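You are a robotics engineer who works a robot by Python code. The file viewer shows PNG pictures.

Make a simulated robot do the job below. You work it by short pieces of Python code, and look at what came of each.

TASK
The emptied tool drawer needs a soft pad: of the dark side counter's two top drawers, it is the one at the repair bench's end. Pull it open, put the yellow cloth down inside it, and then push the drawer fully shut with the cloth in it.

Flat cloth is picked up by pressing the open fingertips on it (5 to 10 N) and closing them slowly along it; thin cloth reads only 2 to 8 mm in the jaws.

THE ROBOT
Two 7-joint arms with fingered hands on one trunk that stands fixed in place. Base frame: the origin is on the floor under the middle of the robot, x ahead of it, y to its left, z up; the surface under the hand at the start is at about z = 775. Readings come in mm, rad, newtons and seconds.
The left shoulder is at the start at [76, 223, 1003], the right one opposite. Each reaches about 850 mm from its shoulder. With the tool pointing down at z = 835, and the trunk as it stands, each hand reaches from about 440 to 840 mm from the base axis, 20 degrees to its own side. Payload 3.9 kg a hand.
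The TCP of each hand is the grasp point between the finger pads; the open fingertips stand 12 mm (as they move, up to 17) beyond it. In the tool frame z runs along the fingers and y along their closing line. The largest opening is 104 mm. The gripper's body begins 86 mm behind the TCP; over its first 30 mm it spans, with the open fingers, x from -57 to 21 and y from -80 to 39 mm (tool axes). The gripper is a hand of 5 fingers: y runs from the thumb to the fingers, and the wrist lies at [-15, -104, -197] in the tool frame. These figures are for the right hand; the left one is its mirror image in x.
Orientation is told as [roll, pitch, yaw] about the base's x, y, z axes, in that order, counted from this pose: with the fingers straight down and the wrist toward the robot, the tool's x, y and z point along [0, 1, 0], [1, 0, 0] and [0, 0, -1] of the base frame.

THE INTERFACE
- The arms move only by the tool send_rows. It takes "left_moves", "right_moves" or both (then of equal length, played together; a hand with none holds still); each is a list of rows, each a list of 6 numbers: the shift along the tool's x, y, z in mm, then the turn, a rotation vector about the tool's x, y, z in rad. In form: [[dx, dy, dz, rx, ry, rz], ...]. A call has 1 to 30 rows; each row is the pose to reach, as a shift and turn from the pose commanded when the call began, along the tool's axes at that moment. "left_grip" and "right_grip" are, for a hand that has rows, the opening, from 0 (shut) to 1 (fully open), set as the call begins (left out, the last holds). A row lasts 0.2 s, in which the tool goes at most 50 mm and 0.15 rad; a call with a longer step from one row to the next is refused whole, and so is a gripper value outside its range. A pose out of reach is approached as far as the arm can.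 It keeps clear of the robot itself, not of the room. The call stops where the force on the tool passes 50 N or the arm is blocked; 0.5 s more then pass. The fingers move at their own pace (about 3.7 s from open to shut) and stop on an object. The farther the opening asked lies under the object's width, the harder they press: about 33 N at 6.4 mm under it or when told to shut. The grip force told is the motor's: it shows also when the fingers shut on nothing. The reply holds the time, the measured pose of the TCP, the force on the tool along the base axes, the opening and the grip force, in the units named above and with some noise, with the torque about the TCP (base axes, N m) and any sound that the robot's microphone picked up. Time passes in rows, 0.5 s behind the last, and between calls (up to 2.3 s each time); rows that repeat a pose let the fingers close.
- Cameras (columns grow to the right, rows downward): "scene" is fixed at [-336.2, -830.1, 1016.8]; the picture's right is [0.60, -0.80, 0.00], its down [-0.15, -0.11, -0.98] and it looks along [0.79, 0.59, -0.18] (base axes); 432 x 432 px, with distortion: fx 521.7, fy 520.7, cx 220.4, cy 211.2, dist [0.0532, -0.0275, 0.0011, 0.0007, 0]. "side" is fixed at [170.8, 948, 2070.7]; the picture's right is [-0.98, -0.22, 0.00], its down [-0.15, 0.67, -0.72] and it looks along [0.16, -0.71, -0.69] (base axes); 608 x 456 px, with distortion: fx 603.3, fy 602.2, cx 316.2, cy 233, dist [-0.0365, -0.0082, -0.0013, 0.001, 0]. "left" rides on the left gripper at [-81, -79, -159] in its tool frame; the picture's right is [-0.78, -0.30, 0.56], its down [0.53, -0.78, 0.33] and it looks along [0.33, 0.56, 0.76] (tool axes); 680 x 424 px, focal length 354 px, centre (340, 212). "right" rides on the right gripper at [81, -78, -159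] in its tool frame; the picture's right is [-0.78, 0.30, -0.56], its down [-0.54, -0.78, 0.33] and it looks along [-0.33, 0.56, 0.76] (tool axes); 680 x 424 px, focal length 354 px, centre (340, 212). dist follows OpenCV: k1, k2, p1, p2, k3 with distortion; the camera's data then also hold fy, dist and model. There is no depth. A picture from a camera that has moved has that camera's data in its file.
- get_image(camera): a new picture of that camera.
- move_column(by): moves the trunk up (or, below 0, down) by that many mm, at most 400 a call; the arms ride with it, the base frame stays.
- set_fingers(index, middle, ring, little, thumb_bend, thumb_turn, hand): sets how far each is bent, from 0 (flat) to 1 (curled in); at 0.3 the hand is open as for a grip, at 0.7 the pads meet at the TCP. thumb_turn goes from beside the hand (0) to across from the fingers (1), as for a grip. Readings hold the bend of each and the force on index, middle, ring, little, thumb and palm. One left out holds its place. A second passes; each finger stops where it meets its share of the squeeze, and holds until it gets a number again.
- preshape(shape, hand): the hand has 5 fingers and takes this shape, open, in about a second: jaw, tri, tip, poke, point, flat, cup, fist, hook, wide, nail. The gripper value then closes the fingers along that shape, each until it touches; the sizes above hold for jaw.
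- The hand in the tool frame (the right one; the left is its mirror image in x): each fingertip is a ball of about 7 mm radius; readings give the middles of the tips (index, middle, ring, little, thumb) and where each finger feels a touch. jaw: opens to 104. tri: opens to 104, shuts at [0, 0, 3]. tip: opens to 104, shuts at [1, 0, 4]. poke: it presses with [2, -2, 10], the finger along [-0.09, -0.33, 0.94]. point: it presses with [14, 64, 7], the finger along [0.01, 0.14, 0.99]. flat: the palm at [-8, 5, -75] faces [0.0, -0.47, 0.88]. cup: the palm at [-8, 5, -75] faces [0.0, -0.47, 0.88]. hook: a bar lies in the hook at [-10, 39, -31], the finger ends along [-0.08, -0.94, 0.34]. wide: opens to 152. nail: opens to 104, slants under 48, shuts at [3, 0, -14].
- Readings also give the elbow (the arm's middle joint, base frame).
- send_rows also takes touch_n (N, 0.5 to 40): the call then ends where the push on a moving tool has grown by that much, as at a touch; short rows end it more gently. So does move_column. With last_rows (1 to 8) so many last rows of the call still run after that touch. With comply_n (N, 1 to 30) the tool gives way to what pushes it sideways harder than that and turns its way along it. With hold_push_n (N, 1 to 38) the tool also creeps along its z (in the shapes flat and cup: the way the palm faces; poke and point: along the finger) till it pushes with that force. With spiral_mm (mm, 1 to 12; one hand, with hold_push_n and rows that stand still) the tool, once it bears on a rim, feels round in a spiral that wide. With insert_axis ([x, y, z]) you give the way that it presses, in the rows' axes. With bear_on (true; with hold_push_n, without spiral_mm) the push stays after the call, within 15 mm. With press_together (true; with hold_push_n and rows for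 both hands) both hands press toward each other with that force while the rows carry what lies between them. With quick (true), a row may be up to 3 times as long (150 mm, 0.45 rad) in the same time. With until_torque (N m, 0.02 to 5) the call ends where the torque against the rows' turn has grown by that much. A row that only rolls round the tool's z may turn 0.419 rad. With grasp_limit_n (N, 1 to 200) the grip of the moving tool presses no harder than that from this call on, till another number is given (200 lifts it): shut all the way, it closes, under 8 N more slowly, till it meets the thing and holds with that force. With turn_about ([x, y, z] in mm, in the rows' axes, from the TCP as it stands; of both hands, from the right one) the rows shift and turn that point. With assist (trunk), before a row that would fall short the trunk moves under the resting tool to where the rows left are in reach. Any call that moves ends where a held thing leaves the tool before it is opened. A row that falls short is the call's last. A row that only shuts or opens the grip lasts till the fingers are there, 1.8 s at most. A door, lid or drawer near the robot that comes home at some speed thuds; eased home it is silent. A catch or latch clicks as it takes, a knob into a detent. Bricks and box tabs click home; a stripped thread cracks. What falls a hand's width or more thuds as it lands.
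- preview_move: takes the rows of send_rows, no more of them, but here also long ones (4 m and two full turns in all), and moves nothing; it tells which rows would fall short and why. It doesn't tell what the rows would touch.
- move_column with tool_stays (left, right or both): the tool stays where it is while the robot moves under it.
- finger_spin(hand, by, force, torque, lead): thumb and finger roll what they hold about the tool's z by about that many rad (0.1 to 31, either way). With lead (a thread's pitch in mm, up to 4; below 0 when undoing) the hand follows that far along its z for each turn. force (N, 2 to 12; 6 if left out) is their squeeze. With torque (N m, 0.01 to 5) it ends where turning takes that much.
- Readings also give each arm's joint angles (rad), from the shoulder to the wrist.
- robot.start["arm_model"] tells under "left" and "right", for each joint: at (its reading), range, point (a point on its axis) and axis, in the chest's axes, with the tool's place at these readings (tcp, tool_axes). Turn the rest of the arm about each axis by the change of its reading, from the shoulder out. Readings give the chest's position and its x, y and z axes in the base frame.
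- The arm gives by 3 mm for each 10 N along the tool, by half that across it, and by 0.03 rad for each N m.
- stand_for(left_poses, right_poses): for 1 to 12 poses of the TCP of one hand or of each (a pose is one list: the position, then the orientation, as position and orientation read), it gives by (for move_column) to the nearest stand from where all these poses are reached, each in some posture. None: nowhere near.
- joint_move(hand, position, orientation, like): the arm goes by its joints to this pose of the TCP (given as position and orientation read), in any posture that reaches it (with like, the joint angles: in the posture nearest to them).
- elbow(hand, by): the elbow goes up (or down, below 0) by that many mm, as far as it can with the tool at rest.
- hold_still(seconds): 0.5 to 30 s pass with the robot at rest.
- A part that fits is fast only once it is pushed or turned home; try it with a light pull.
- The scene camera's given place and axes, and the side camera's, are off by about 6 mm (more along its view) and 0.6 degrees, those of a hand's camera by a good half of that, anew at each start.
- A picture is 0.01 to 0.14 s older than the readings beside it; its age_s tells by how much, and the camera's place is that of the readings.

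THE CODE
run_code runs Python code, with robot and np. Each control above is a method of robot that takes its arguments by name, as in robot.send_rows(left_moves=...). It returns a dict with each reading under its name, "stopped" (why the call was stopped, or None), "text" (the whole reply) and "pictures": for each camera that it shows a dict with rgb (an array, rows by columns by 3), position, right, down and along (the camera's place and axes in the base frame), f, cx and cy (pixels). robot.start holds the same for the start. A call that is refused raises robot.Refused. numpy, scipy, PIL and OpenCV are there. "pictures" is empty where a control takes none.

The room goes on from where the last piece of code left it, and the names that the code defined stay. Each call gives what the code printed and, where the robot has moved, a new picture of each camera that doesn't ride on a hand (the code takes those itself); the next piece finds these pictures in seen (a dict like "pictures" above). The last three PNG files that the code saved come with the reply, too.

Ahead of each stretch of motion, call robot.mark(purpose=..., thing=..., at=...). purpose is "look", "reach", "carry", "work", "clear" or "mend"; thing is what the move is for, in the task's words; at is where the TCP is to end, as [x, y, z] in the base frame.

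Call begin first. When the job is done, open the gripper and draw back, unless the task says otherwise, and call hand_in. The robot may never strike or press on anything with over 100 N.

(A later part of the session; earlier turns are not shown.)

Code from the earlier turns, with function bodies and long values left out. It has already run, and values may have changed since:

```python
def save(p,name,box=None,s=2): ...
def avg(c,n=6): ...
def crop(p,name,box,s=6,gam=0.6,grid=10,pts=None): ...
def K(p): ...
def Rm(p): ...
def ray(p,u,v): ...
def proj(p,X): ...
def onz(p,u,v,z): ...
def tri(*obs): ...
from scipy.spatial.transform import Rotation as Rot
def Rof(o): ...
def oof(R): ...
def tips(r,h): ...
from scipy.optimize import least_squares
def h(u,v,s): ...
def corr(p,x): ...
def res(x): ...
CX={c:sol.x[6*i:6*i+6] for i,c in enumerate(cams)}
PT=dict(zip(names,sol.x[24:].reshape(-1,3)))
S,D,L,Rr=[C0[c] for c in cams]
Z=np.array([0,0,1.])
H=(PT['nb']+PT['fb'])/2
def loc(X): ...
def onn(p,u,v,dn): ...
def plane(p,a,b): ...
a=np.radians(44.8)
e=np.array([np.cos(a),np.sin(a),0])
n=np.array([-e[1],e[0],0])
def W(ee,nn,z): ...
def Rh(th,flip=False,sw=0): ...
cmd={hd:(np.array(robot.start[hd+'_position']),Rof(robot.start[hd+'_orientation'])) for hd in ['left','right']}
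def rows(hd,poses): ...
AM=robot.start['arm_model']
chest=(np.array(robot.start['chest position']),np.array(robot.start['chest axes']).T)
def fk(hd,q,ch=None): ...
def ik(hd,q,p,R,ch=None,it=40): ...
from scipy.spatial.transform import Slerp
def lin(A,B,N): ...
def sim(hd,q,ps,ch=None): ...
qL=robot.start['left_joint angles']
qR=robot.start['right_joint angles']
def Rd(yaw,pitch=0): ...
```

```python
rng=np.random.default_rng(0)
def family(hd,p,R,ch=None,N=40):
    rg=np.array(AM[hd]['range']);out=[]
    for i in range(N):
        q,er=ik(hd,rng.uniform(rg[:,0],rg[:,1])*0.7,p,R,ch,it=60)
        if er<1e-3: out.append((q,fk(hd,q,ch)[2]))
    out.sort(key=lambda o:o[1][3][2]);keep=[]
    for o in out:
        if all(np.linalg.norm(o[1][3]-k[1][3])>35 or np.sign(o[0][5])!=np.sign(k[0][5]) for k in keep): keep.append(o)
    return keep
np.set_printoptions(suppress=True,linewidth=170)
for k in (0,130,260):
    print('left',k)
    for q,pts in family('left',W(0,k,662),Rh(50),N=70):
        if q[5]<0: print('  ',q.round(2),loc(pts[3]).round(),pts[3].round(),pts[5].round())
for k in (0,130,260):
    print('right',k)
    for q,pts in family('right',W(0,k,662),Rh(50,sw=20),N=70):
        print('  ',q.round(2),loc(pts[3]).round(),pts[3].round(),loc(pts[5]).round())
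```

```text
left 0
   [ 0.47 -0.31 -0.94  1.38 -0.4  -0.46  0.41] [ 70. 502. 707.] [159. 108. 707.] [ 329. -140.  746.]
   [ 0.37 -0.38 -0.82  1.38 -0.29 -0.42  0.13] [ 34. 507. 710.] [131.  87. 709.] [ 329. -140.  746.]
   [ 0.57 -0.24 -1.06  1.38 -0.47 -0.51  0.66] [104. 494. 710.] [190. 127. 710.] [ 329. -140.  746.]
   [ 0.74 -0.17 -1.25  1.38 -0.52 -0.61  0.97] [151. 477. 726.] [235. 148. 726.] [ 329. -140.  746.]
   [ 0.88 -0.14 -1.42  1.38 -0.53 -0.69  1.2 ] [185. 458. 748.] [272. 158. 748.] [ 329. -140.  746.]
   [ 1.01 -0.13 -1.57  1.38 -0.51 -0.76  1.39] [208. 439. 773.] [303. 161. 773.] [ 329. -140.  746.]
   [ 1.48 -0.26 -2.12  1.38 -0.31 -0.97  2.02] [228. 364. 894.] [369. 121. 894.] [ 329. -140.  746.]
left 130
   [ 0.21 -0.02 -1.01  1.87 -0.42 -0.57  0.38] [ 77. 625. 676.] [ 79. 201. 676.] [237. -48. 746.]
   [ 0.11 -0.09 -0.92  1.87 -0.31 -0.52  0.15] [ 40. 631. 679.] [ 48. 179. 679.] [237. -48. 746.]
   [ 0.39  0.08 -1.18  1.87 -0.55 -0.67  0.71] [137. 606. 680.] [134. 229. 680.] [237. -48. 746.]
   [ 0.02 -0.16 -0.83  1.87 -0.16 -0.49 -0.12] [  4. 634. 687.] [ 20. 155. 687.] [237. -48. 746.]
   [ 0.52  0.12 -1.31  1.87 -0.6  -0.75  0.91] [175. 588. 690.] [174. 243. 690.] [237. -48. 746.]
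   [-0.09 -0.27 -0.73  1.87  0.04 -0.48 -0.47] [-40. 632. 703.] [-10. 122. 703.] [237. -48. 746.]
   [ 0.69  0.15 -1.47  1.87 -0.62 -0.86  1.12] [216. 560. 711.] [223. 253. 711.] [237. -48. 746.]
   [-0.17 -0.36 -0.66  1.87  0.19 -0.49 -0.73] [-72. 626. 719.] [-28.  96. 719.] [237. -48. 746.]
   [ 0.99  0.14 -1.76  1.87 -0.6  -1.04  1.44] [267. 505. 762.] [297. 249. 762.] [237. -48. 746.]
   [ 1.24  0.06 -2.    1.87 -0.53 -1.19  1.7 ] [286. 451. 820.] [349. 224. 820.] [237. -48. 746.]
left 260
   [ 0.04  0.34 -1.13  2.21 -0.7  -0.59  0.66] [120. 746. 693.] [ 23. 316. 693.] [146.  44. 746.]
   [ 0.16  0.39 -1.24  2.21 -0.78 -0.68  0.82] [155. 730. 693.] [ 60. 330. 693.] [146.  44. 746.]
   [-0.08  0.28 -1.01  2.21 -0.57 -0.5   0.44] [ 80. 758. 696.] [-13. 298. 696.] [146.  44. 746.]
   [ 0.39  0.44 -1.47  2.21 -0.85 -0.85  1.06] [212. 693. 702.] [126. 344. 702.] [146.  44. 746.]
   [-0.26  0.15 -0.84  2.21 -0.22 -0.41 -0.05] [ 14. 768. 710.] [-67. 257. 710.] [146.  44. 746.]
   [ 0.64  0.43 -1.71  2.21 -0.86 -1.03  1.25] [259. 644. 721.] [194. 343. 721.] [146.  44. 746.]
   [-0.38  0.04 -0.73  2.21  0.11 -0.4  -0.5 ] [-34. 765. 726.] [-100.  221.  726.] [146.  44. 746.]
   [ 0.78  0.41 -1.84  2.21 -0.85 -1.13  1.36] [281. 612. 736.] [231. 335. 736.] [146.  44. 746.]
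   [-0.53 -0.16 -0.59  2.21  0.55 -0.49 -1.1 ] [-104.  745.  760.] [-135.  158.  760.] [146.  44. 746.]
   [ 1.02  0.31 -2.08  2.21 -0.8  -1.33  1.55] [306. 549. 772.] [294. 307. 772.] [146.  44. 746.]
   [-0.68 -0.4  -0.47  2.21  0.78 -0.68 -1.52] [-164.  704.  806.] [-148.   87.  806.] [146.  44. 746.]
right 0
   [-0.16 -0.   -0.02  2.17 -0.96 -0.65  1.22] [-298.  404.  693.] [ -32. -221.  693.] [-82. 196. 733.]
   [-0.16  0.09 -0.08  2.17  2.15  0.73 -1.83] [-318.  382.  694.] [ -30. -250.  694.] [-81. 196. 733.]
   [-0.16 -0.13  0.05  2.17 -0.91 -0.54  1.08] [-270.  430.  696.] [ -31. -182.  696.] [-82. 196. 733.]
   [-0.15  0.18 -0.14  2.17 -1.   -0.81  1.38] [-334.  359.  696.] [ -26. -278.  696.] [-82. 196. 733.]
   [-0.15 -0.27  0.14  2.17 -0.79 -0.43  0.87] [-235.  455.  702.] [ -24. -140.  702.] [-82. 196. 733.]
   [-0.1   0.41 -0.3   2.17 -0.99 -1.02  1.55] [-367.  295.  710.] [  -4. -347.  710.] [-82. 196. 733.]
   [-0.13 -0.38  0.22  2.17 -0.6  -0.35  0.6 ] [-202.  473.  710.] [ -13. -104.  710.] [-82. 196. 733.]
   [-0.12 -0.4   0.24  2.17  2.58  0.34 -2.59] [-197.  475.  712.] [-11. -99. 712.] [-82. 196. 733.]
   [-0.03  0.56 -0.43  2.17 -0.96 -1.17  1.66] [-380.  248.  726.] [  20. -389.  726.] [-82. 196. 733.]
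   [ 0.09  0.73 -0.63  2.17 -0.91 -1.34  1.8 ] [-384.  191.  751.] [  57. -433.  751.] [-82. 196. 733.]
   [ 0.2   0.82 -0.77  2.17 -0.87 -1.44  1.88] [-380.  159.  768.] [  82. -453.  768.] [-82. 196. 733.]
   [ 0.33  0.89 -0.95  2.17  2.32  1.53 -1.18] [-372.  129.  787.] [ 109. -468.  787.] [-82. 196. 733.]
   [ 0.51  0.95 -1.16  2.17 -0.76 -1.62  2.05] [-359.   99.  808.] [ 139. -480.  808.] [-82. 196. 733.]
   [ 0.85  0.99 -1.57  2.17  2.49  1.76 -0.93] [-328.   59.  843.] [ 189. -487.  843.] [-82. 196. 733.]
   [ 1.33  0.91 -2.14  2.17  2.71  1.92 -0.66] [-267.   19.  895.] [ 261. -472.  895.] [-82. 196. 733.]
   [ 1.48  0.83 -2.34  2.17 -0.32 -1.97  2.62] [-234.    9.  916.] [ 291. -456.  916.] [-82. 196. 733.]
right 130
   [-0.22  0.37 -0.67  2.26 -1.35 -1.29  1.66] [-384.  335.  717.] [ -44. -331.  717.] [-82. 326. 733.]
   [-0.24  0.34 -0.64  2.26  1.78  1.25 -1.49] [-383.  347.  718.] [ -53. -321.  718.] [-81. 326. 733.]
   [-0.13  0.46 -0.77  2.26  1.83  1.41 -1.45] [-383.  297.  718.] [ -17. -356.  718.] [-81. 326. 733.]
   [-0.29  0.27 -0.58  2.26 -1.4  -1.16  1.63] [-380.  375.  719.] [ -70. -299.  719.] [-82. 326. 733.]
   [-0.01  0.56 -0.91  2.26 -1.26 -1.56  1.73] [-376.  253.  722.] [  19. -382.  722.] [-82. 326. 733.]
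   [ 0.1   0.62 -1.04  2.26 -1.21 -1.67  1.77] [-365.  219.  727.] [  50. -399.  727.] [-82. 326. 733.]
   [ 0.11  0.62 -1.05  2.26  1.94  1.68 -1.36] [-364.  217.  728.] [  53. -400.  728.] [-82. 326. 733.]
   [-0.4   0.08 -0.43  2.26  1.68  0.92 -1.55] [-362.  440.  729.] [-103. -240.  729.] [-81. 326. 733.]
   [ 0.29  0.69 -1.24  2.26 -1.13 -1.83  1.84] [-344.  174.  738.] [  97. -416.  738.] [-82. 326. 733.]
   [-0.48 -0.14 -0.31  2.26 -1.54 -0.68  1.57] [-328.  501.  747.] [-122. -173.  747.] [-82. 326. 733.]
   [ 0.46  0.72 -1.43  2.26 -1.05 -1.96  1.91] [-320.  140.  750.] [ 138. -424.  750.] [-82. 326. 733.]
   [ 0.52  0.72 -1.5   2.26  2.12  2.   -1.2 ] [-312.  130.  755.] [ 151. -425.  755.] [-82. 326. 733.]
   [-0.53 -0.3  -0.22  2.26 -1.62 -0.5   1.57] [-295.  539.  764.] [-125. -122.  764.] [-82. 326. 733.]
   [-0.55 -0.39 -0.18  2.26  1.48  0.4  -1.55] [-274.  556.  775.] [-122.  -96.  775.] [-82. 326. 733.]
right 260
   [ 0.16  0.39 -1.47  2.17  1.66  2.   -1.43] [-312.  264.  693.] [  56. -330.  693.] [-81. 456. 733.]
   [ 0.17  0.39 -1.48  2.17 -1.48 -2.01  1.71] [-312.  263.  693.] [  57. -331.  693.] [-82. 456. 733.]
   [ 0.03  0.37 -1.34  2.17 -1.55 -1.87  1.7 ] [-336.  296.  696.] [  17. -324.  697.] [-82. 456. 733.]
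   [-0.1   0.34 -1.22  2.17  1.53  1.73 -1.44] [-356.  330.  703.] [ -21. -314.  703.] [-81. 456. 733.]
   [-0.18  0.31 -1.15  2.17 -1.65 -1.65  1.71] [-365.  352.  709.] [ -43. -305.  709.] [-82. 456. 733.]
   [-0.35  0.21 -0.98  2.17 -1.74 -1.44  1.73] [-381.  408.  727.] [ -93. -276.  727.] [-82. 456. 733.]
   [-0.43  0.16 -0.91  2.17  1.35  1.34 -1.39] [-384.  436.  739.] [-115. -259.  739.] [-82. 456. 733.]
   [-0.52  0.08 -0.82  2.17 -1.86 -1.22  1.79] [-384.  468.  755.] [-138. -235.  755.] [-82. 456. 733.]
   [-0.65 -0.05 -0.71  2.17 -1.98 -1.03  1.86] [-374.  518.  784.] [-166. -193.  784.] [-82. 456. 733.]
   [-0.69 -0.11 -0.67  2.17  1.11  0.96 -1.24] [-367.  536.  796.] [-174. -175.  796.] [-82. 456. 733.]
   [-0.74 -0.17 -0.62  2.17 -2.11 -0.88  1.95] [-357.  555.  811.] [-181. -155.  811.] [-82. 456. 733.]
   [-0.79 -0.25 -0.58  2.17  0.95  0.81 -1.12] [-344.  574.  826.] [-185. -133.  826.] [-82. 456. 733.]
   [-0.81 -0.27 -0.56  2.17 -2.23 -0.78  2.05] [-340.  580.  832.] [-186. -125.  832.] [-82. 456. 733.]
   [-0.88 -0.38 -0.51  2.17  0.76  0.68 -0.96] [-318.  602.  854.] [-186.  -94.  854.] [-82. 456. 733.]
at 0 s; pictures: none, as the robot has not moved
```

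```python
def ontool(p,u,v,hd,x):
    p0,R=cmd[hd];o,d=ray(p,u,v);o=R.T@(o-p0);d=R.T@d;return (o+d*(x-o[0])/d[0]).round(1)
for nm,u,v,x in [('tip',185.3,129,-6),('dip',184.5,123,-7),('pip',183,112,-9),('mcp',177,92,-12),('thumb ip',151,120,0),('th mcp',155,104,0),('th base',162,90,0)]:
    print(nm,ontool(S,u,v,'left',x))
for nm,u,v,x in [('tip',360.2,154.3,6),('dip',362,151.3,7),('pip',365,145,9),('mcp',372,134,12),('th ip',400,153,0),('th mcp',396.5,144,0)]:
    print(nm,ontool(D,u,v,'right',x))
crop(S,'a.png',(100,0,200,145),8,gam=0.6)
crop(D,'b.png',(345,70,455,170),10,gam=0.6)
for th,sw in [(50,0),(55,-10),(70,-10)]:
    R=Rh(th,sw=sw)
    print(th,sw,robot.stand_for(left_poses=[list(np.r_[W(0,k,662),oof(R)]) for k in (0,130,260)],right_poses=[[700,-430,790,0,0,-.4],list(np.r_[W(0,110,640),0,0,0.5])])['text'])
```

```text
tip [-6.  57.8  2.2]
dip [ -7.   53.9 -11.6]
pip [ -9.   46.5 -36.5]
mcp [-12.   23.  -80.3]
thumb ip [  0.  -49.6 -20.6]
th mcp [  0.  -36.  -54.2]
th base [ -0.  -12.9 -83.9]
tip [ 6.  57.9  2.4]
dip [ 7.  53.2 -9.6]
pip [  9.   45.7 -33.9]
mcp [ 12.   28.1 -75.6]
th ip [  0.  -53.6 -16.3]
th mcp [  0. -41. -45.]
50 0 by: 0.0
55 -10 by: 0.0
70 -10 by: 0.0
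at 0 s; pictures: scene, side, a.png, b.png
```

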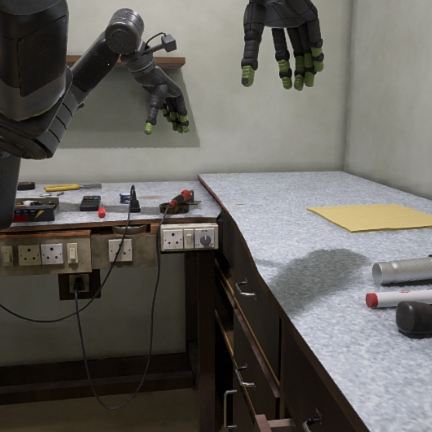

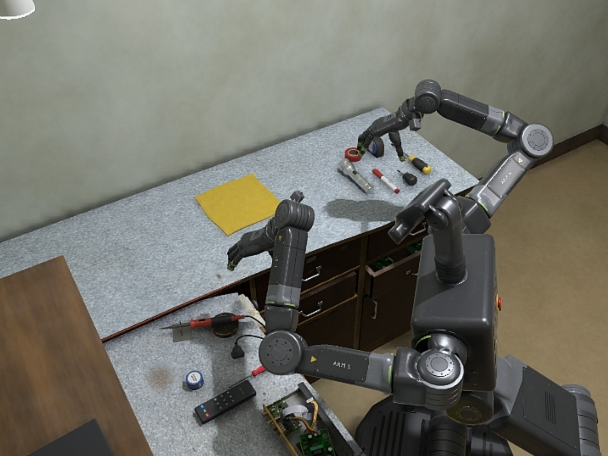

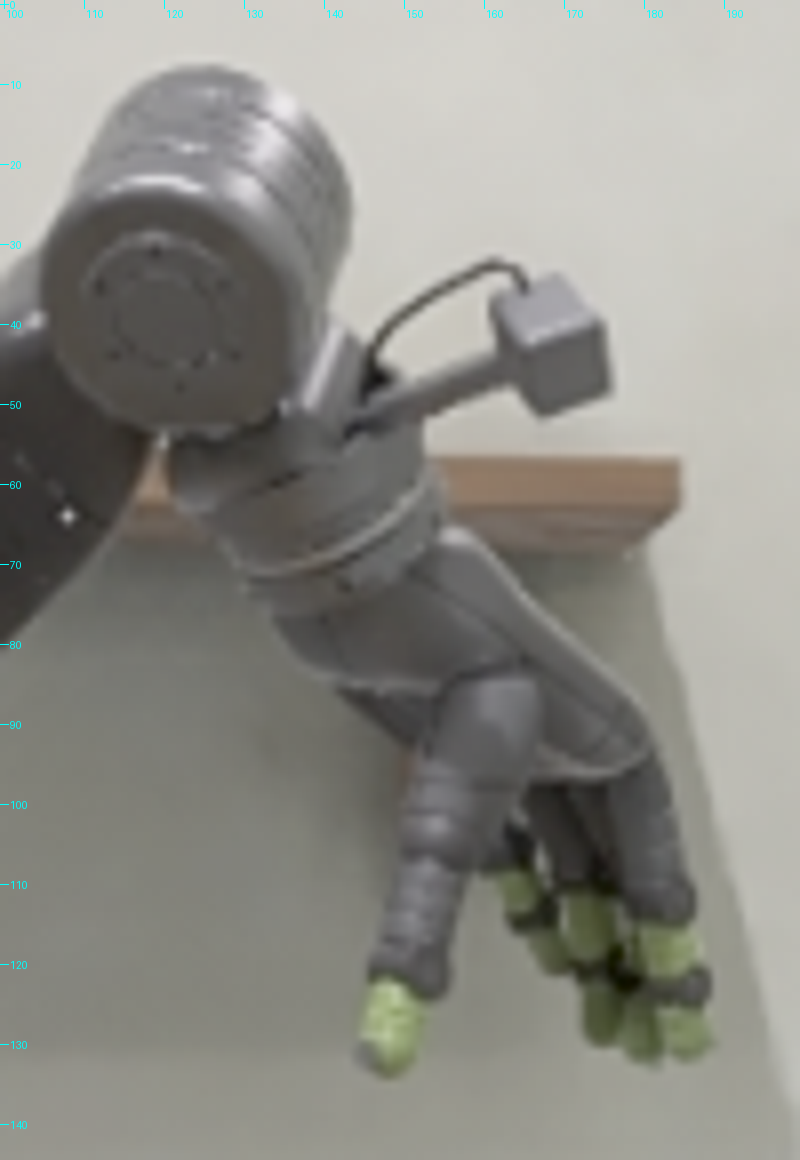

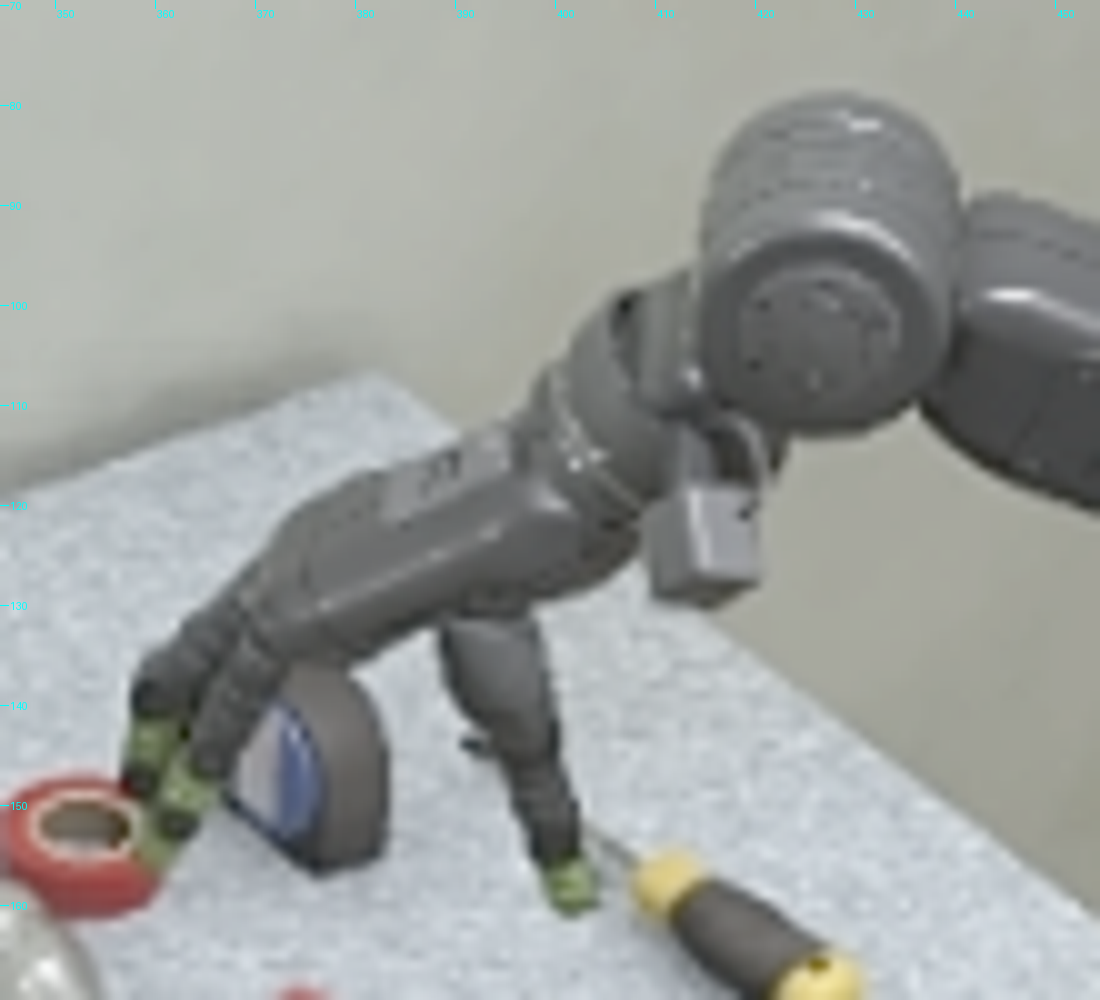

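```python
def jpath(hd,q0,q1,N,ch=None):
    return [fk(hd,np.array(q0)+(np.array(q1)-q0)*t,ch)[:2] for t in np.linspace(0,1,N+1)[1:]]
for q1 in (1.2,1.45,1.7):
    qa=np.array([q1,0.03,-1.9,0.9,-0.3,-0.9,1.8]);qb=qa.copy();qb[1]=-0.39
    ps=jpath('left',qL,qa,8)+jpath('left',qa,qb,14)
    print(q1,robot.preview_move(left_moves=rows('left',ps))['text'][:260])
for sw in (0,-10,-20):
  print('sw',sw)
  for q1 in (1.3,1.5,1.7):
    q,er=ik('left',[q1,-.2,-0.65-q1,1.4,-.3,-1,2],W(0,0,662),Rh(50,sw=sw))
    sim('left',q,[(W(0,k,662),Rh(50,sw=sw)) for k in (0,130,260)])
```

```text
1.2 every row is in reach
left fingertips at the last pose, as now bent (base frame): [[570.0, -329.0, 637.0], [579.0, -315.0, 637.0], [586.0, -300.0, 641.0], [582.0, -280.0, 655.0], [489.0, -276.0, 572.0]]
1.45 every row is in reach
left fingertips at the last pose, as now bent (base frame): [[645.0, -329.0, 771.0], [655.0, -315.0, 773.0], [660.0, -300.0, 779.0], [653.0, -280.0, 791.0], [583.0, -276.0, 687.0]]
1.7 every row is in reach
left fingertips at the last pose, as now bent (base frame): [[685.0, -329.0, 919.0], [694.0, -315.0, 923.0], [698.0, -299.0, 930.0], [687.0, -280.0, 941.0], [645.0, -276.0, 822.0]]
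sw 0
[  0.   0. 662.] q [ 1.4  -0.22 -2.02  1.38 -0.36 -0.94  1.9 ] er 0.0 elb [233. 377. 870.] wr [ 15. 207. 746.]
[ -0. 130. 662.] q [ 1.37 -0.01 -2.12  1.87 -0.47 -1.27  1.85] er 0.0 elb [285. 422. 854.] wr [ 15. 337. 746.]
[  0. 260. 662.] q [ 1.27  0.13 -2.32  2.21 -0.7  -1.55  1.79] er 0.0 elb [307. 469. 826.] wr [ 15. 467. 746.]
[  0.   0. 662.] q [ 1.48 -0.26 -2.12  1.38 -0.31 -0.97  2.02] er 0.0 elb [228. 364. 894.] wr [ 15. 207. 746.]
[ -0. 130. 662.] q [ 1.47 -0.08 -2.22  1.87 -0.42 -1.32  1.97] er 0.0 elb [277. 399. 884.] wr [ 15. 337. 746.]
[  0. 260. 662.] q [ 1.38  0.03 -2.41  2.21 -0.63 -1.65  1.91] er 0.0 elb [296. 434. 854.] wr [ 15. 467. 746.]
[  0.   0. 662.] q [ 1.56 -0.31 -2.22  1.38 -0.26 -1.    2.13] er 0.0 elb [219. 352. 917.] wr [ 15. 207. 746.]
[ -0. 130. 662.] q [ 1.56 -0.15 -2.3   1.87 -0.36 -1.37  2.09] er 0.0 elb [265. 379. 912.] wr [ 15. 337. 746.]
[  0. 260. 662.] q [ 1.47 -0.08 -2.49  2.21 -0.55 -1.73  2.03] er 0.0 elb [280. 403. 879.] wr [ 15. 467. 746.]
sw -10
[  0.   0. 662.] q [ 1.39 -0.14 -1.98  1.37 -0.49 -0.73  2.06] er 0.0 elb [252. 392. 864.] wr [ 49. 203. 742.]
[ -0. 130. 662.] q [ 1.35  0.1  -2.08  1.87 -0.57 -1.03  1.97] er 0.0 elb [308. 447. 851.] wr [ 49. 333. 742.]
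[  0. 260. 662.] q [ 1.26  0.29 -2.26  2.21 -0.79 -1.27  1.89] er 0.0 elb [336. 511. 827.] wr [ 49. 463. 742.]
[  0.   0. 662.] q [ 1.47 -0.19 -2.09  1.37 -0.46 -0.78  2.19] er 0.0 elb [248. 377. 890.] wr [ 49. 203. 742.]
[ -0. 130. 662.] q [ 1.46  0.03 -2.19  1.87 -0.54 -1.1   2.1 ] er 0.0 elb [303. 422. 881.] wr [ 49. 333. 742.]
[  0. 260. 662.] q [ 1.37  0.19 -2.37  2.21 -0.75 -1.38  2.  ] er 0.0 elb [330. 473. 854.] wr [ 49. 463. 742.]
[  0.   0. 662.] q [ 1.55 -0.23 -2.19  1.37 -0.44 -0.82  2.31] er 0.0 elb [241. 365. 911.] wr [ 49. 203. 742.]
[ -0. 130. 662.] q [ 1.55 -0.04 -2.28  1.87 -0.51 -1.17  2.21] er 0.0 elb [293. 401. 908.] wr [ 49. 333. 742.]
[  0. 260. 662.] q [ 1.46  0.09 -2.46  2.21 -0.71 -1.47  2.11] er 0.0 elb [318. 440. 878.] wr [ 49. 463. 742.]
sw -20
[  0.   0. 662.] q [ 1.33 -0.08 -1.89  1.32 -0.7  -0.5   2.25] er 0.0 elb [263. 410. 847.] wr [ 82. 196. 733.]
[ -0. 130. 662.] q [ 1.31  0.19 -2.01  1.83 -0.7  -0.78  2.11] er 0.0 elb [323. 475. 840.] wr [ 82. 326. 733.]
[  0. 260. 662.] q [ 1.22  0.43 -2.16  2.18 -0.9  -0.96  2.02] er 0.0 elb [353. 555. 825.] wr [ 82. 456. 733.]
[  0.   0. 662.] q [ 1.42 -0.11 -2.02  1.32 -0.71 -0.57  2.41] er 0.0 elb [263. 394. 872.] wr [ 82. 196. 733.]
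[ -0. 130. 662.] q [ 1.42  0.13 -2.13  1.83 -0.71 -0.86  2.25] er 0.0 elb [322. 450. 870.] wr [ 82. 326. 733.]
[  0. 260. 662.] q [ 1.34  0.34 -2.3   2.18 -0.89 -1.08  2.13] er 0.0 elb [354. 517. 850.] wr [ 82. 456. 733.]
[  0.   0. 662.] q [ 1.49 -0.16 -2.13  1.32 -0.7  -0.63  2.54] er 0.0 elb [259. 381. 895.] wr [ 82. 196. 733.]
[ -0. 130. 662.] q [ 1.51  0.07 -2.23  1.83 -0.69 -0.94  2.37] er 0.0 elb [316. 428. 896.] wr [ 82. 326. 733.]
[  0. 260. 662.] q [ 1.44  0.25 -2.41  2.18 -0.87 -1.19  2.23] er 0.0 elb [348. 483. 874.] wr [ 82. 456. 733.]
at 0 s; pictures: scene, side
```

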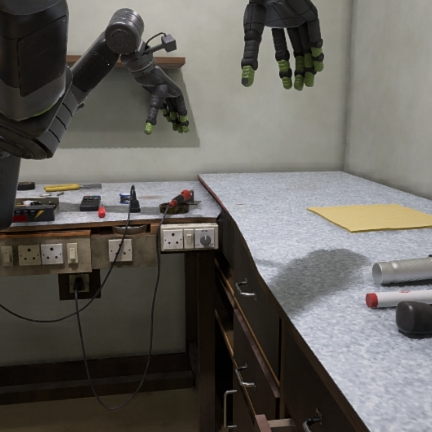

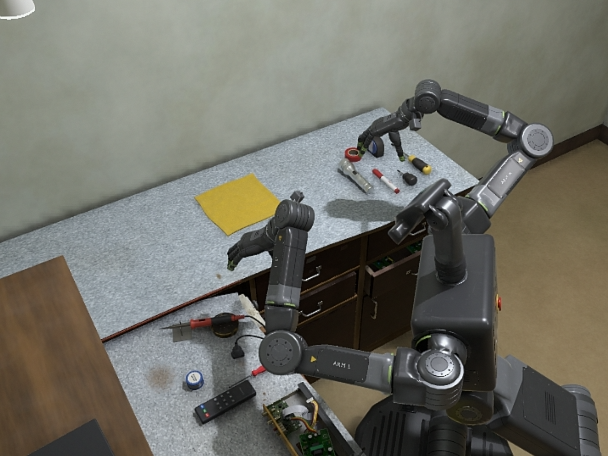

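```python
RG=Rh(50,sw=-5)
G=W(-3,0,662)
qg,_=ik('left',[1.58,-.28,-2.23,1.38,-.35,-.92,2.24],G,RG)
PRE=G-60*RG[:,2]+10*n
MID=(W(60,140,860),Rd(-30,15))
qm=sim('left',qg,[(G,RG),(PRE,RG),MID])
for t in np.linspace(0,1,6):
    q=np.array(qL)+(qm-qL)*t;p,R,pts,_=fk('left',q);print(loc(p),loc(pts[3]),loc(pts[5]),oof(R).round(2))
print(robot.preview_move(left_moves=rows('left',[MID,(PRE,RG),(G,RG),(G+280*n,RG)]))['text'])
```

```text
[ -3.  -0. 662.] q [ 1.57 -0.29 -2.23  1.38 -0.33 -0.92  2.24] er 0.0 elb [226. 355. 920.] wr [ 29. 205. 744.]
[  2.2  48.4 707.8] q [ 1.7  -0.19 -2.19  1.7  -0.26 -1.07  2.17] er 0.0 elb [262. 365. 957.] wr [ 34. 254. 790.]
[ 60. 140. 860.] q [ 2.22 -0.01 -1.79  2.07  0.88 -1.25  1.81] er 0.0 elb [ 289.  414. 1132.] wr [  35.  290. 1024.]
[236.6 122.7 960.4] [320.9 407.7 985.1] [ 172.9  207.1 1157.4] [-0. -0.  0.]
[188.6 100.3 970.3] [ 317.7  404.3 1015.5] [ 117.5  218.3 1146.4] [-0.03 -0.17 -0.1 ]
[140.2  90.7 963.9] [ 312.9  403.3 1045.6] [  74.5  233.1 1123.3] [-0.03 -0.28 -0.22]
[ 98.6  94.4 940.8] [ 306.6  404.6 1075. ] [  46.2  250.5 1092.1] [-0.03 -0.34 -0.34]
[ 70.6 111.1 904.1] [ 298.7  408.1 1103.8] [  33.2  269.7 1057.4] [-0.01 -0.33 -0.45]
[ 60. 140. 860.] [ 289.4  413.9 1131.8] [  34.7  290.5 1023.5] [-0.   -0.26 -0.52]
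every row is in reach
left fingertips at the last pose, as now bent (base frame): [[293.0, -136.0, 699.0], [306.0, -126.0, 698.0], [318.0, -113.0, 700.0], [320.0, -92.0, 712.0], [234.0, -68.0, 624.0]]
at 0 s; pictures: scene, side
```

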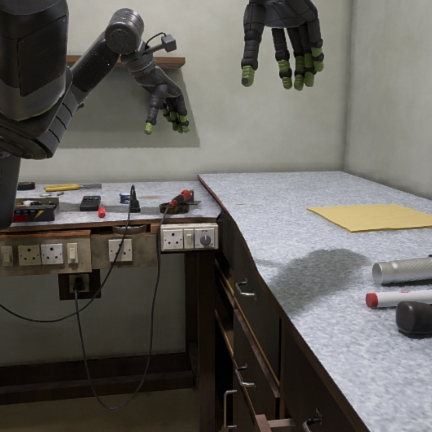

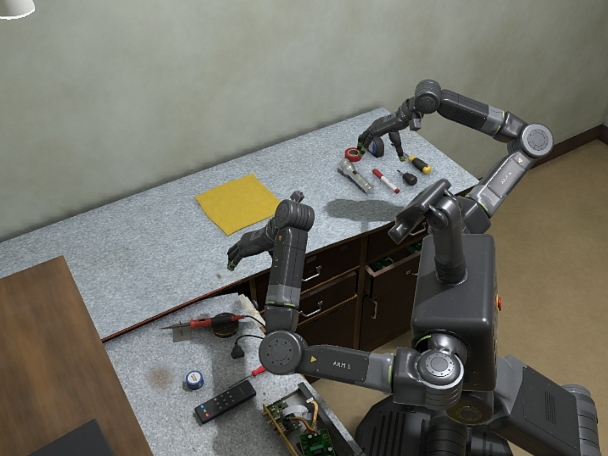

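```python
MID=(W(35,115,820),Rd(-38,24))
qm=sim('left',qg,[(G,RG),(PRE,RG),MID])
for t in np.linspace(0,1,6):
    q=np.array(qL)+(qm-qL)*t;p,R,pts,_=fk('left',q);print(loc(p),loc(pts[3]),loc(pts[5]),oof(R).round(2))
def show(r,hd):
    global chest
    chest=(np.array(r['chest position']),np.array(r['chest axes']).T)
    print('t',r['time_s'],'stopped',r['stopped']);F=np.array(r[hd+'_contact_force'])
    print(hd,r[hd+'_position'],'loc',loc(r[hd+'_position']),'ori',r[hd+'_orientation'],'F(e,n,z)',np.round([F@e,F@n,F[2]],1),'T',r[hd+'_ft_torque'])
    print(' gap',r[hd+'_finger_gap'],'gf',r[hd+'_gripper_force'],'ff',r[hd+'_finger forces'],'tips',r[hd+'_fingertips'])
    print(' q',r[hd+'_joint angles'],'elbow',loc(r[hd+'_elbow']),'chest',r['chest position'])
    ex={k:v for k,v in r.items() if k not in robot.start};
    if ex: print(ex)
robot.mark(purpose='reach',thing="handle of the top drawer at the repair bench's end",at=G.tolist())
r=robot.preshape(shape='tri',hand='left');show(r,'left')
r=robot.joint_move(hand='left',position=MID[0].tolist(),orientation=oof(MID[1]).tolist(),like=qm.tolist());show(r,'left')
cmd['left']=MID
def cam(c,n=4): return corr(avg(c,n),CX[c])
L1=cam('left');crop(L1,'a.png',(0,0,680,424),2,gam=.7,grid=40,pts=[PT[k] for k in ['nr','nb','fb','fr']])
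```

```text
[ -3.  -0. 662.] q [ 1.57 -0.29 -2.23  1.38 -0.33 -0.92  2.24] er 0.0 elb [226. 355. 920.] wr [ 29. 205. 744.]
[  2.2  48.4 707.8] q [ 1.7  -0.19 -2.19  1.7  -0.26 -1.07  2.17] er 0.0 elb [262. 365. 957.] wr [ 34. 254. 790.]
[ 35. 115. 820.] q [ 2.1  -0.08 -1.92  2.06  0.5  -1.21  1.91] er 0.0 elb [ 282.  389. 1091.] wr [ 28. 291. 958.]
[236.6 122.7 960.4] [320.9 407.7 985.1] [ 172.9  207.1 1157.4] [-0. -0.  0.]
[191.3  91.4 960.8] [ 314.3  400.8 1006.9] [ 111.8  212.6 1131.2] [-0.02 -0.21 -0.07]
[141.4  72.9 948.2] [ 307.   395.6 1028.4] [  65.1  224.9 1093.3] [-0.04 -0.37 -0.19]
[ 93.6  69.7 919.4] [ 299.1  391.9 1049.5] [  35.3  242.8 1048.5] [-0.03 -0.46 -0.35]
[ 55.7  83.6 875.1] [ 290.8  389.9 1070.2] [  23.2  265.2 1001.6] [-0.01 -0.48 -0.51]
[ 35. 115. 820.] [ 281.9  389.3 1090.6] [ 27.9 291.1 957.7] [-0.   -0.42 -0.66]
t 0.9 stopped None
left [545.5, -46.7, 958.1] loc [234.5 120.3 958.1] ori [0.001, 0.002, 0.0] F(e,n,z) [ 0.6 -0.5  1. ] T [0.01, 0.02, -0.02]
 gap 102.1 gf 0.0 ff [0.0, 0.0, 0.0, 0.1, 0.0, 0.0] tips [[-8.2, 57.9, 3.0], [8.7, 58.3, 3.9], [25.0, -7.8, -50.6], [36.1, -9.0, -55.7], [-0.3, -59.0, 2.5]]
 q [1.716, 0.033, -0.956, 1.593, 0.752, -2.011, 1.126] elbow [322.1 409.  984.5] chest [38.7, -2.2, 1011.7]
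t 3.4 stopped None
left [408.3, -191.7, 819.0] loc [ 34.9 114.1 819. ] ori [0.001, -0.417, -0.661] F(e,n,z) [-0.1  1.4  0.4] T [-0.01, 0.03, -0.01]
 gap 102.1 gf 0.0 ff [0.0, 0.0, 0.0, 0.0, 0.0, 0.0] tips [[-8.2, 57.9, 3.0], [8.7, 58.3, 3.9], [24.4, -6.7, -54.9], [36.0, -8.2, -61.4], [-0.2, -59.9, 1.7]]
 q [1.794, -0.002, -1.712, 2.063, 0.417, -1.374, 1.597] elbow [309.4 397.7 997.6] chest [38.3, -2.5, 1011.6]
at 3 s; pictures: scene, side, a.png
```

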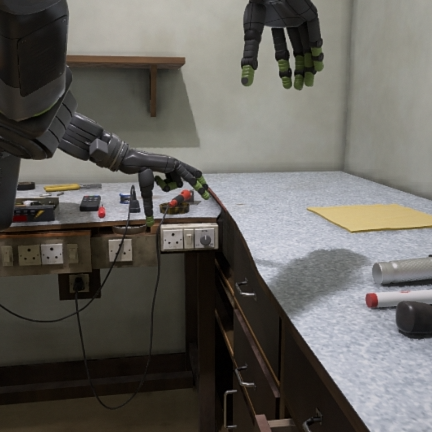

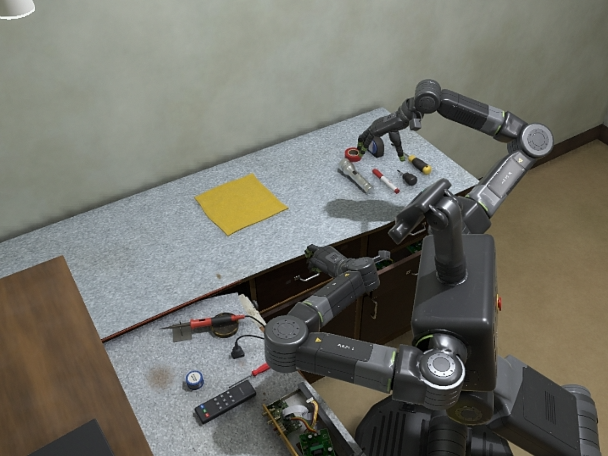

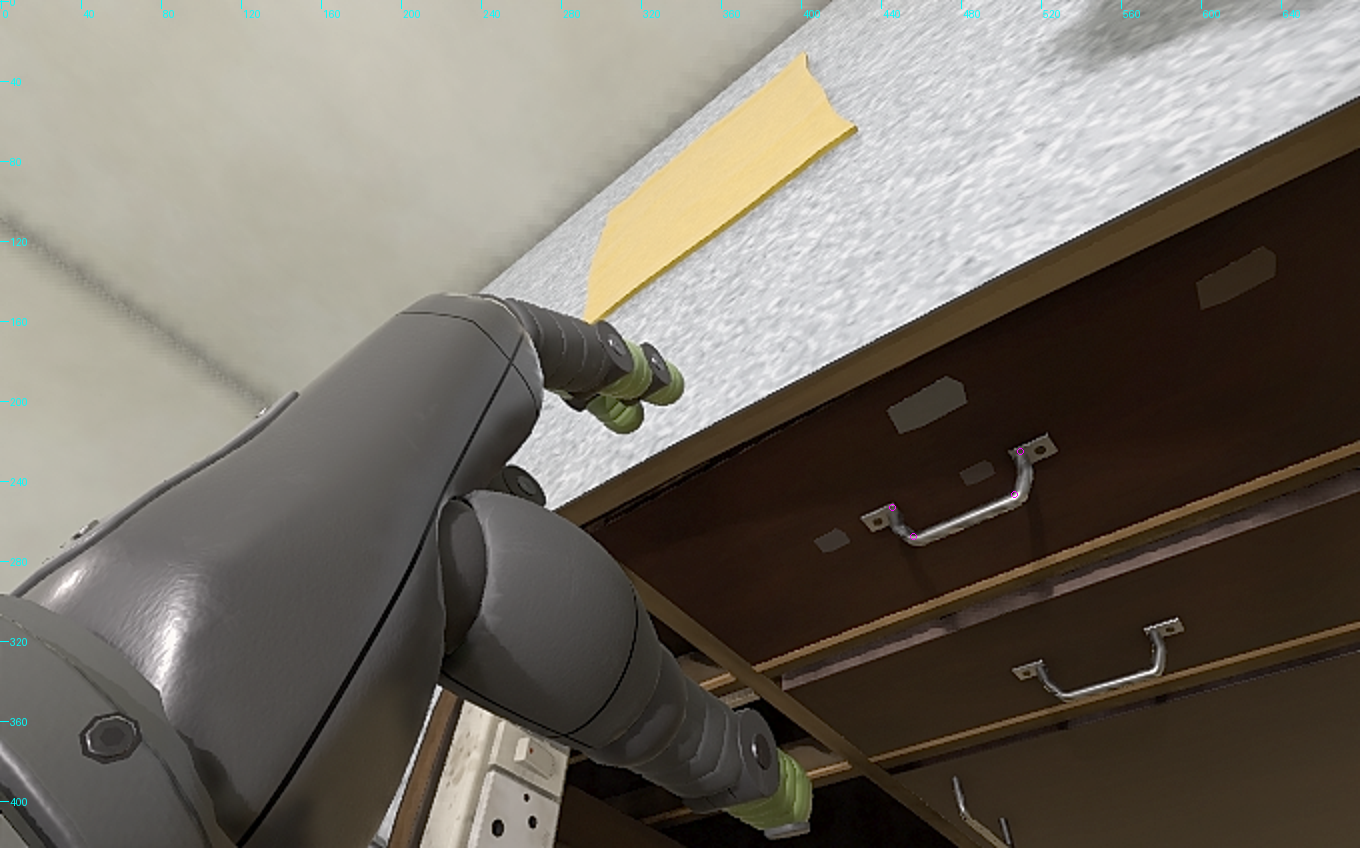

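```python
r=robot.elbow(hand='left',by=95);show(r,'left')
q=sim('left',r['left_joint angles'],[(PRE,RG),(G,RG),(G+260*n,RG)])
def ease(A,B,N):
    s=Slerp([0,1],Rot.from_matrix([A[1],B[1]]));ts=np.linspace(0,1,N+1)[1:];ts=np.clip(0.5*ts+0.5*(3*ts**2-2*ts**3),0,1)
    return [(A[0]+(B[0]-A[0])*t,s(t).as_matrix()) for t in ts]
def go(hd,ps,grip=None,**kw):
    a={hd+'_moves':rows(hd,ps)}
    if grip is not None:a[hd+'_grip']=grip
    r=robot.send_rows(**a,**kw)
    if r['stopped'] or any(k in kw for k in('comply_n','hold_push_n')) or np.linalg.norm(np.array(r[hd+'_position'])-ps[-1][0])>8:
        cmd[hd]=(np.array(r[hd+'_position']),Rof(r[hd+'_orientation']))
    else: cmd[hd]=ps[-1]
    show(r,hd);return r
if r['left_elbow'][2]>1060:
    r=go('left',ease(cmd['left'],(PRE,RG),12),grip=0.17)
    L2=cam('left');crop(L2,'a.png',(0,0,680,424),2,gam=.7,grid=40,pts=[PT[k] for k in ['nr','nb','fb','fr']])
```

```text
t 4.4 stopped None
left [408.0, -192.2, 819.2] loc [ 34.4 114.  819.2] ori [0.001, -0.417, -0.661] F(e,n,z) [0.8 0.6 0.1] T [0.0, -0.01, 0.02]
 gap 102.1 gf 0.2 ff [0.0, 0.0, 0.1, 0.1, 0.1, 0.1] tips [[-8.2, 57.9, 3.0], [8.7, 58.3, 3.9], [24.4, -6.7, -54.9], [36.0, -8.2, -61.4], [-0.2, -59.9, 1.7]]
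 q [2.112, -0.08, -1.922, 2.065, 0.511, -1.216, 1.923] elbow [ 283.3  388.9 1091.1] chest [37.7, -3.0, 1011.9]
[  2.2  48.4 707.8] q [ 1.7  -0.19 -2.19  1.7  -0.26 -1.07  2.18] er 0.0 elb [260. 365. 959.] wr [ 34. 254. 790.]
[ -3.  -0. 662.] q [ 1.58 -0.29 -2.23  1.38 -0.33 -0.92  2.24] er 0.0 elb [225. 354. 921.] wr [ 29. 205. 744.]
[ -3. 260. 662.] q [ 1.49 -0.03 -2.5   2.21 -0.61 -1.63  2.1 ] er 0.0 elb [292. 412. 885.] wr [ 29. 465. 744.]
t 7.5 stopped None
left [431.7, -261.4, 707.4] loc [  2.4  48.2 707.4] ori [-0.085, -0.695, -0.787] F(e,n,z) [ 0.6 -0.5  0.6] T [0.02, -0.01, 0.02]
 gap 16.4 gf 0.1 ff [0.1, 0.1, 0.0, 0.0, 0.0, 0.0] tips [[-8.5, 15.3, 4.1], [9.4, 15.4, 4.0], [24.4, -6.7, -54.9], [36.0, -8.2, -61.4], [0.4, -16.9, 2.7]]
 q [1.372, -0.019, -1.869, 1.709, -0.344, -0.96, 1.728] elbow [284.6 415.6 860.7] chest [38.2, -2.2, 1012.0]
{"left joints allow a turn about the tool's z of": [2.618, -1.222]}
at 7 s; pictures: scene, side, a.png
```

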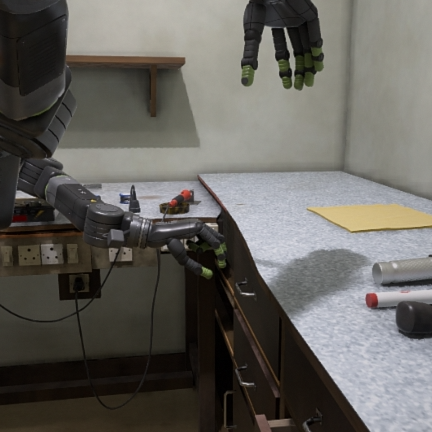

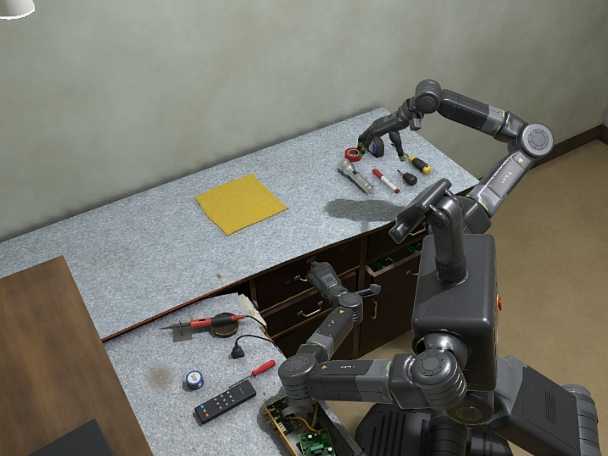

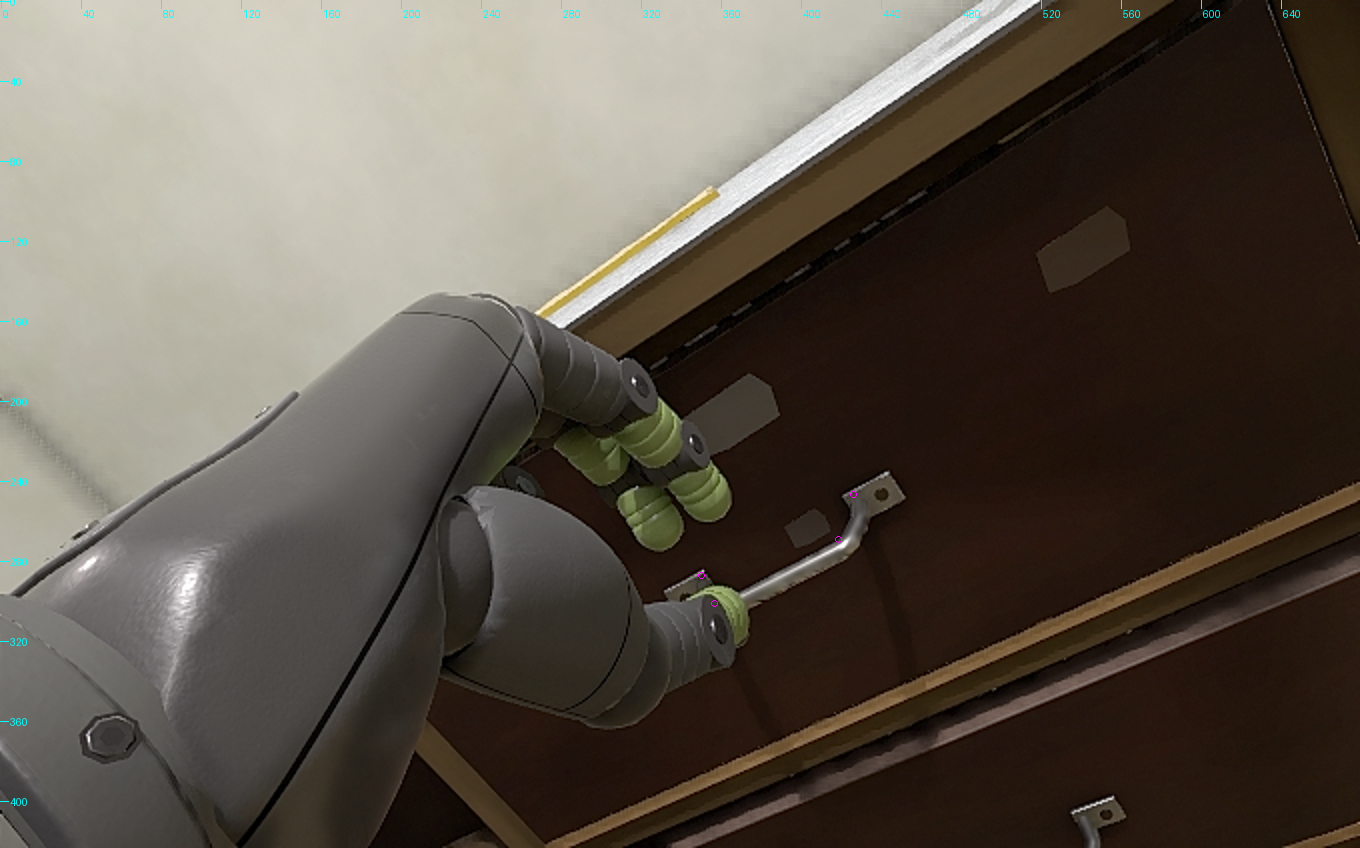

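```python
import time
def wristpose(w,d):
    # hand axis along d, wrist at w
    ax=np.array([0,.602,.799]);R=Rot.align_vectors([d,[0,1,0]],[ax,[1,0,0]])[0].as_matrix()
    return list(np.r_[w-R@np.array([15,-104,-197.]),oof(R)])
sh=np.array([77,223,1003.]);t0=time.time()
for el in (0,45,90,125):
    d=np.array([np.cos(np.radians(el)),0,np.sin(np.radians(el))]);o=[]
    for k in (610,630,650,670,700,730,760,790):
        o.append((k,robot.stand_for(left_poses=[wristpose(sh+k*d,d)])['by']))
    print(el,o,round(time.time()-t0))
```

```text
0 [(610, -100.0), (630, -100.0), (650, None), (670, None), (700, None), (730, None), (760, None), (790, None)] 1
45 [(610, 200.0), (630, 200.0), (650, 200.0), (670, 200.0), (700, None), (730, None), (760, None), (790, None)] 2
90 [(610, 100.0), (630, 200.0), (650, 200.0), (670, 200.0), (700, 200.0), (730, 200.0), (760, 200.0), (790, 200.0)] 3
125 [(610, 100.0), (630, 200.0), (650, 200.0), (670, 200.0), (700, 200.0), (730, 200.0), (760, None), (790, None)] 4
at 7 s; pictures: scene, side
```

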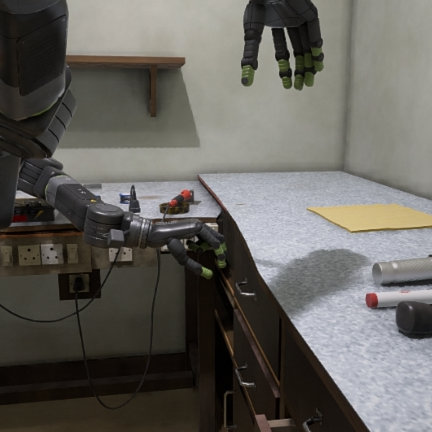

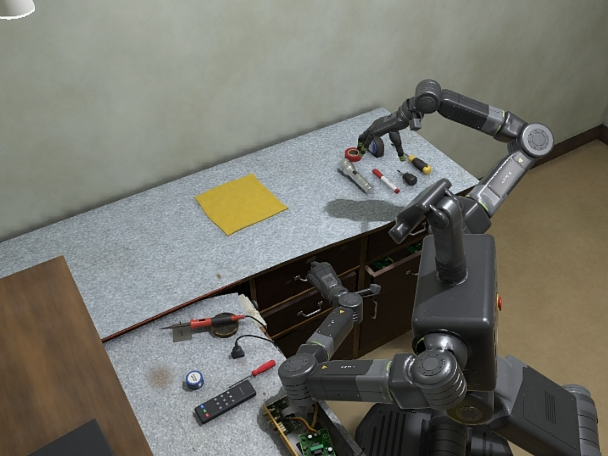

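```python
B={0:[],100:[],200:[]}
for el in (45,70,100,130):
    d=np.array([np.cos(np.radians(el)),0,np.sin(np.radians(el))])
    for by in B:
        lo,hi=520,860
        for i in range(7):
            k=(lo+hi)/2;b=robot.stand_for(left_poses=[wristpose(sh+k*d,d)])['by']
            if b is not None and 0<=b<=by: lo=k
            else: hi=k
        B[by].append((sh+lo*d)[[0,2]])
for by in B:
    Pn=np.array(B[by]);s=least_squares(lambda x:np.linalg.norm(Pn-x[:2],axis=1)-x[2],[77,1003+by,600]);print(by,s.x.round(),s.fun.round(1))
```

```text
0 [  77. 1003.  520.] [0. 0. 0. 0.]
100 [  37. 1119.  508.] [ 0.  -0.1  0.1 -0. ]
200 [  52. 1284.  534.] [ 4.3 -8.9  7.8 -3.1]
at 7 s; pictures: scene, side
```

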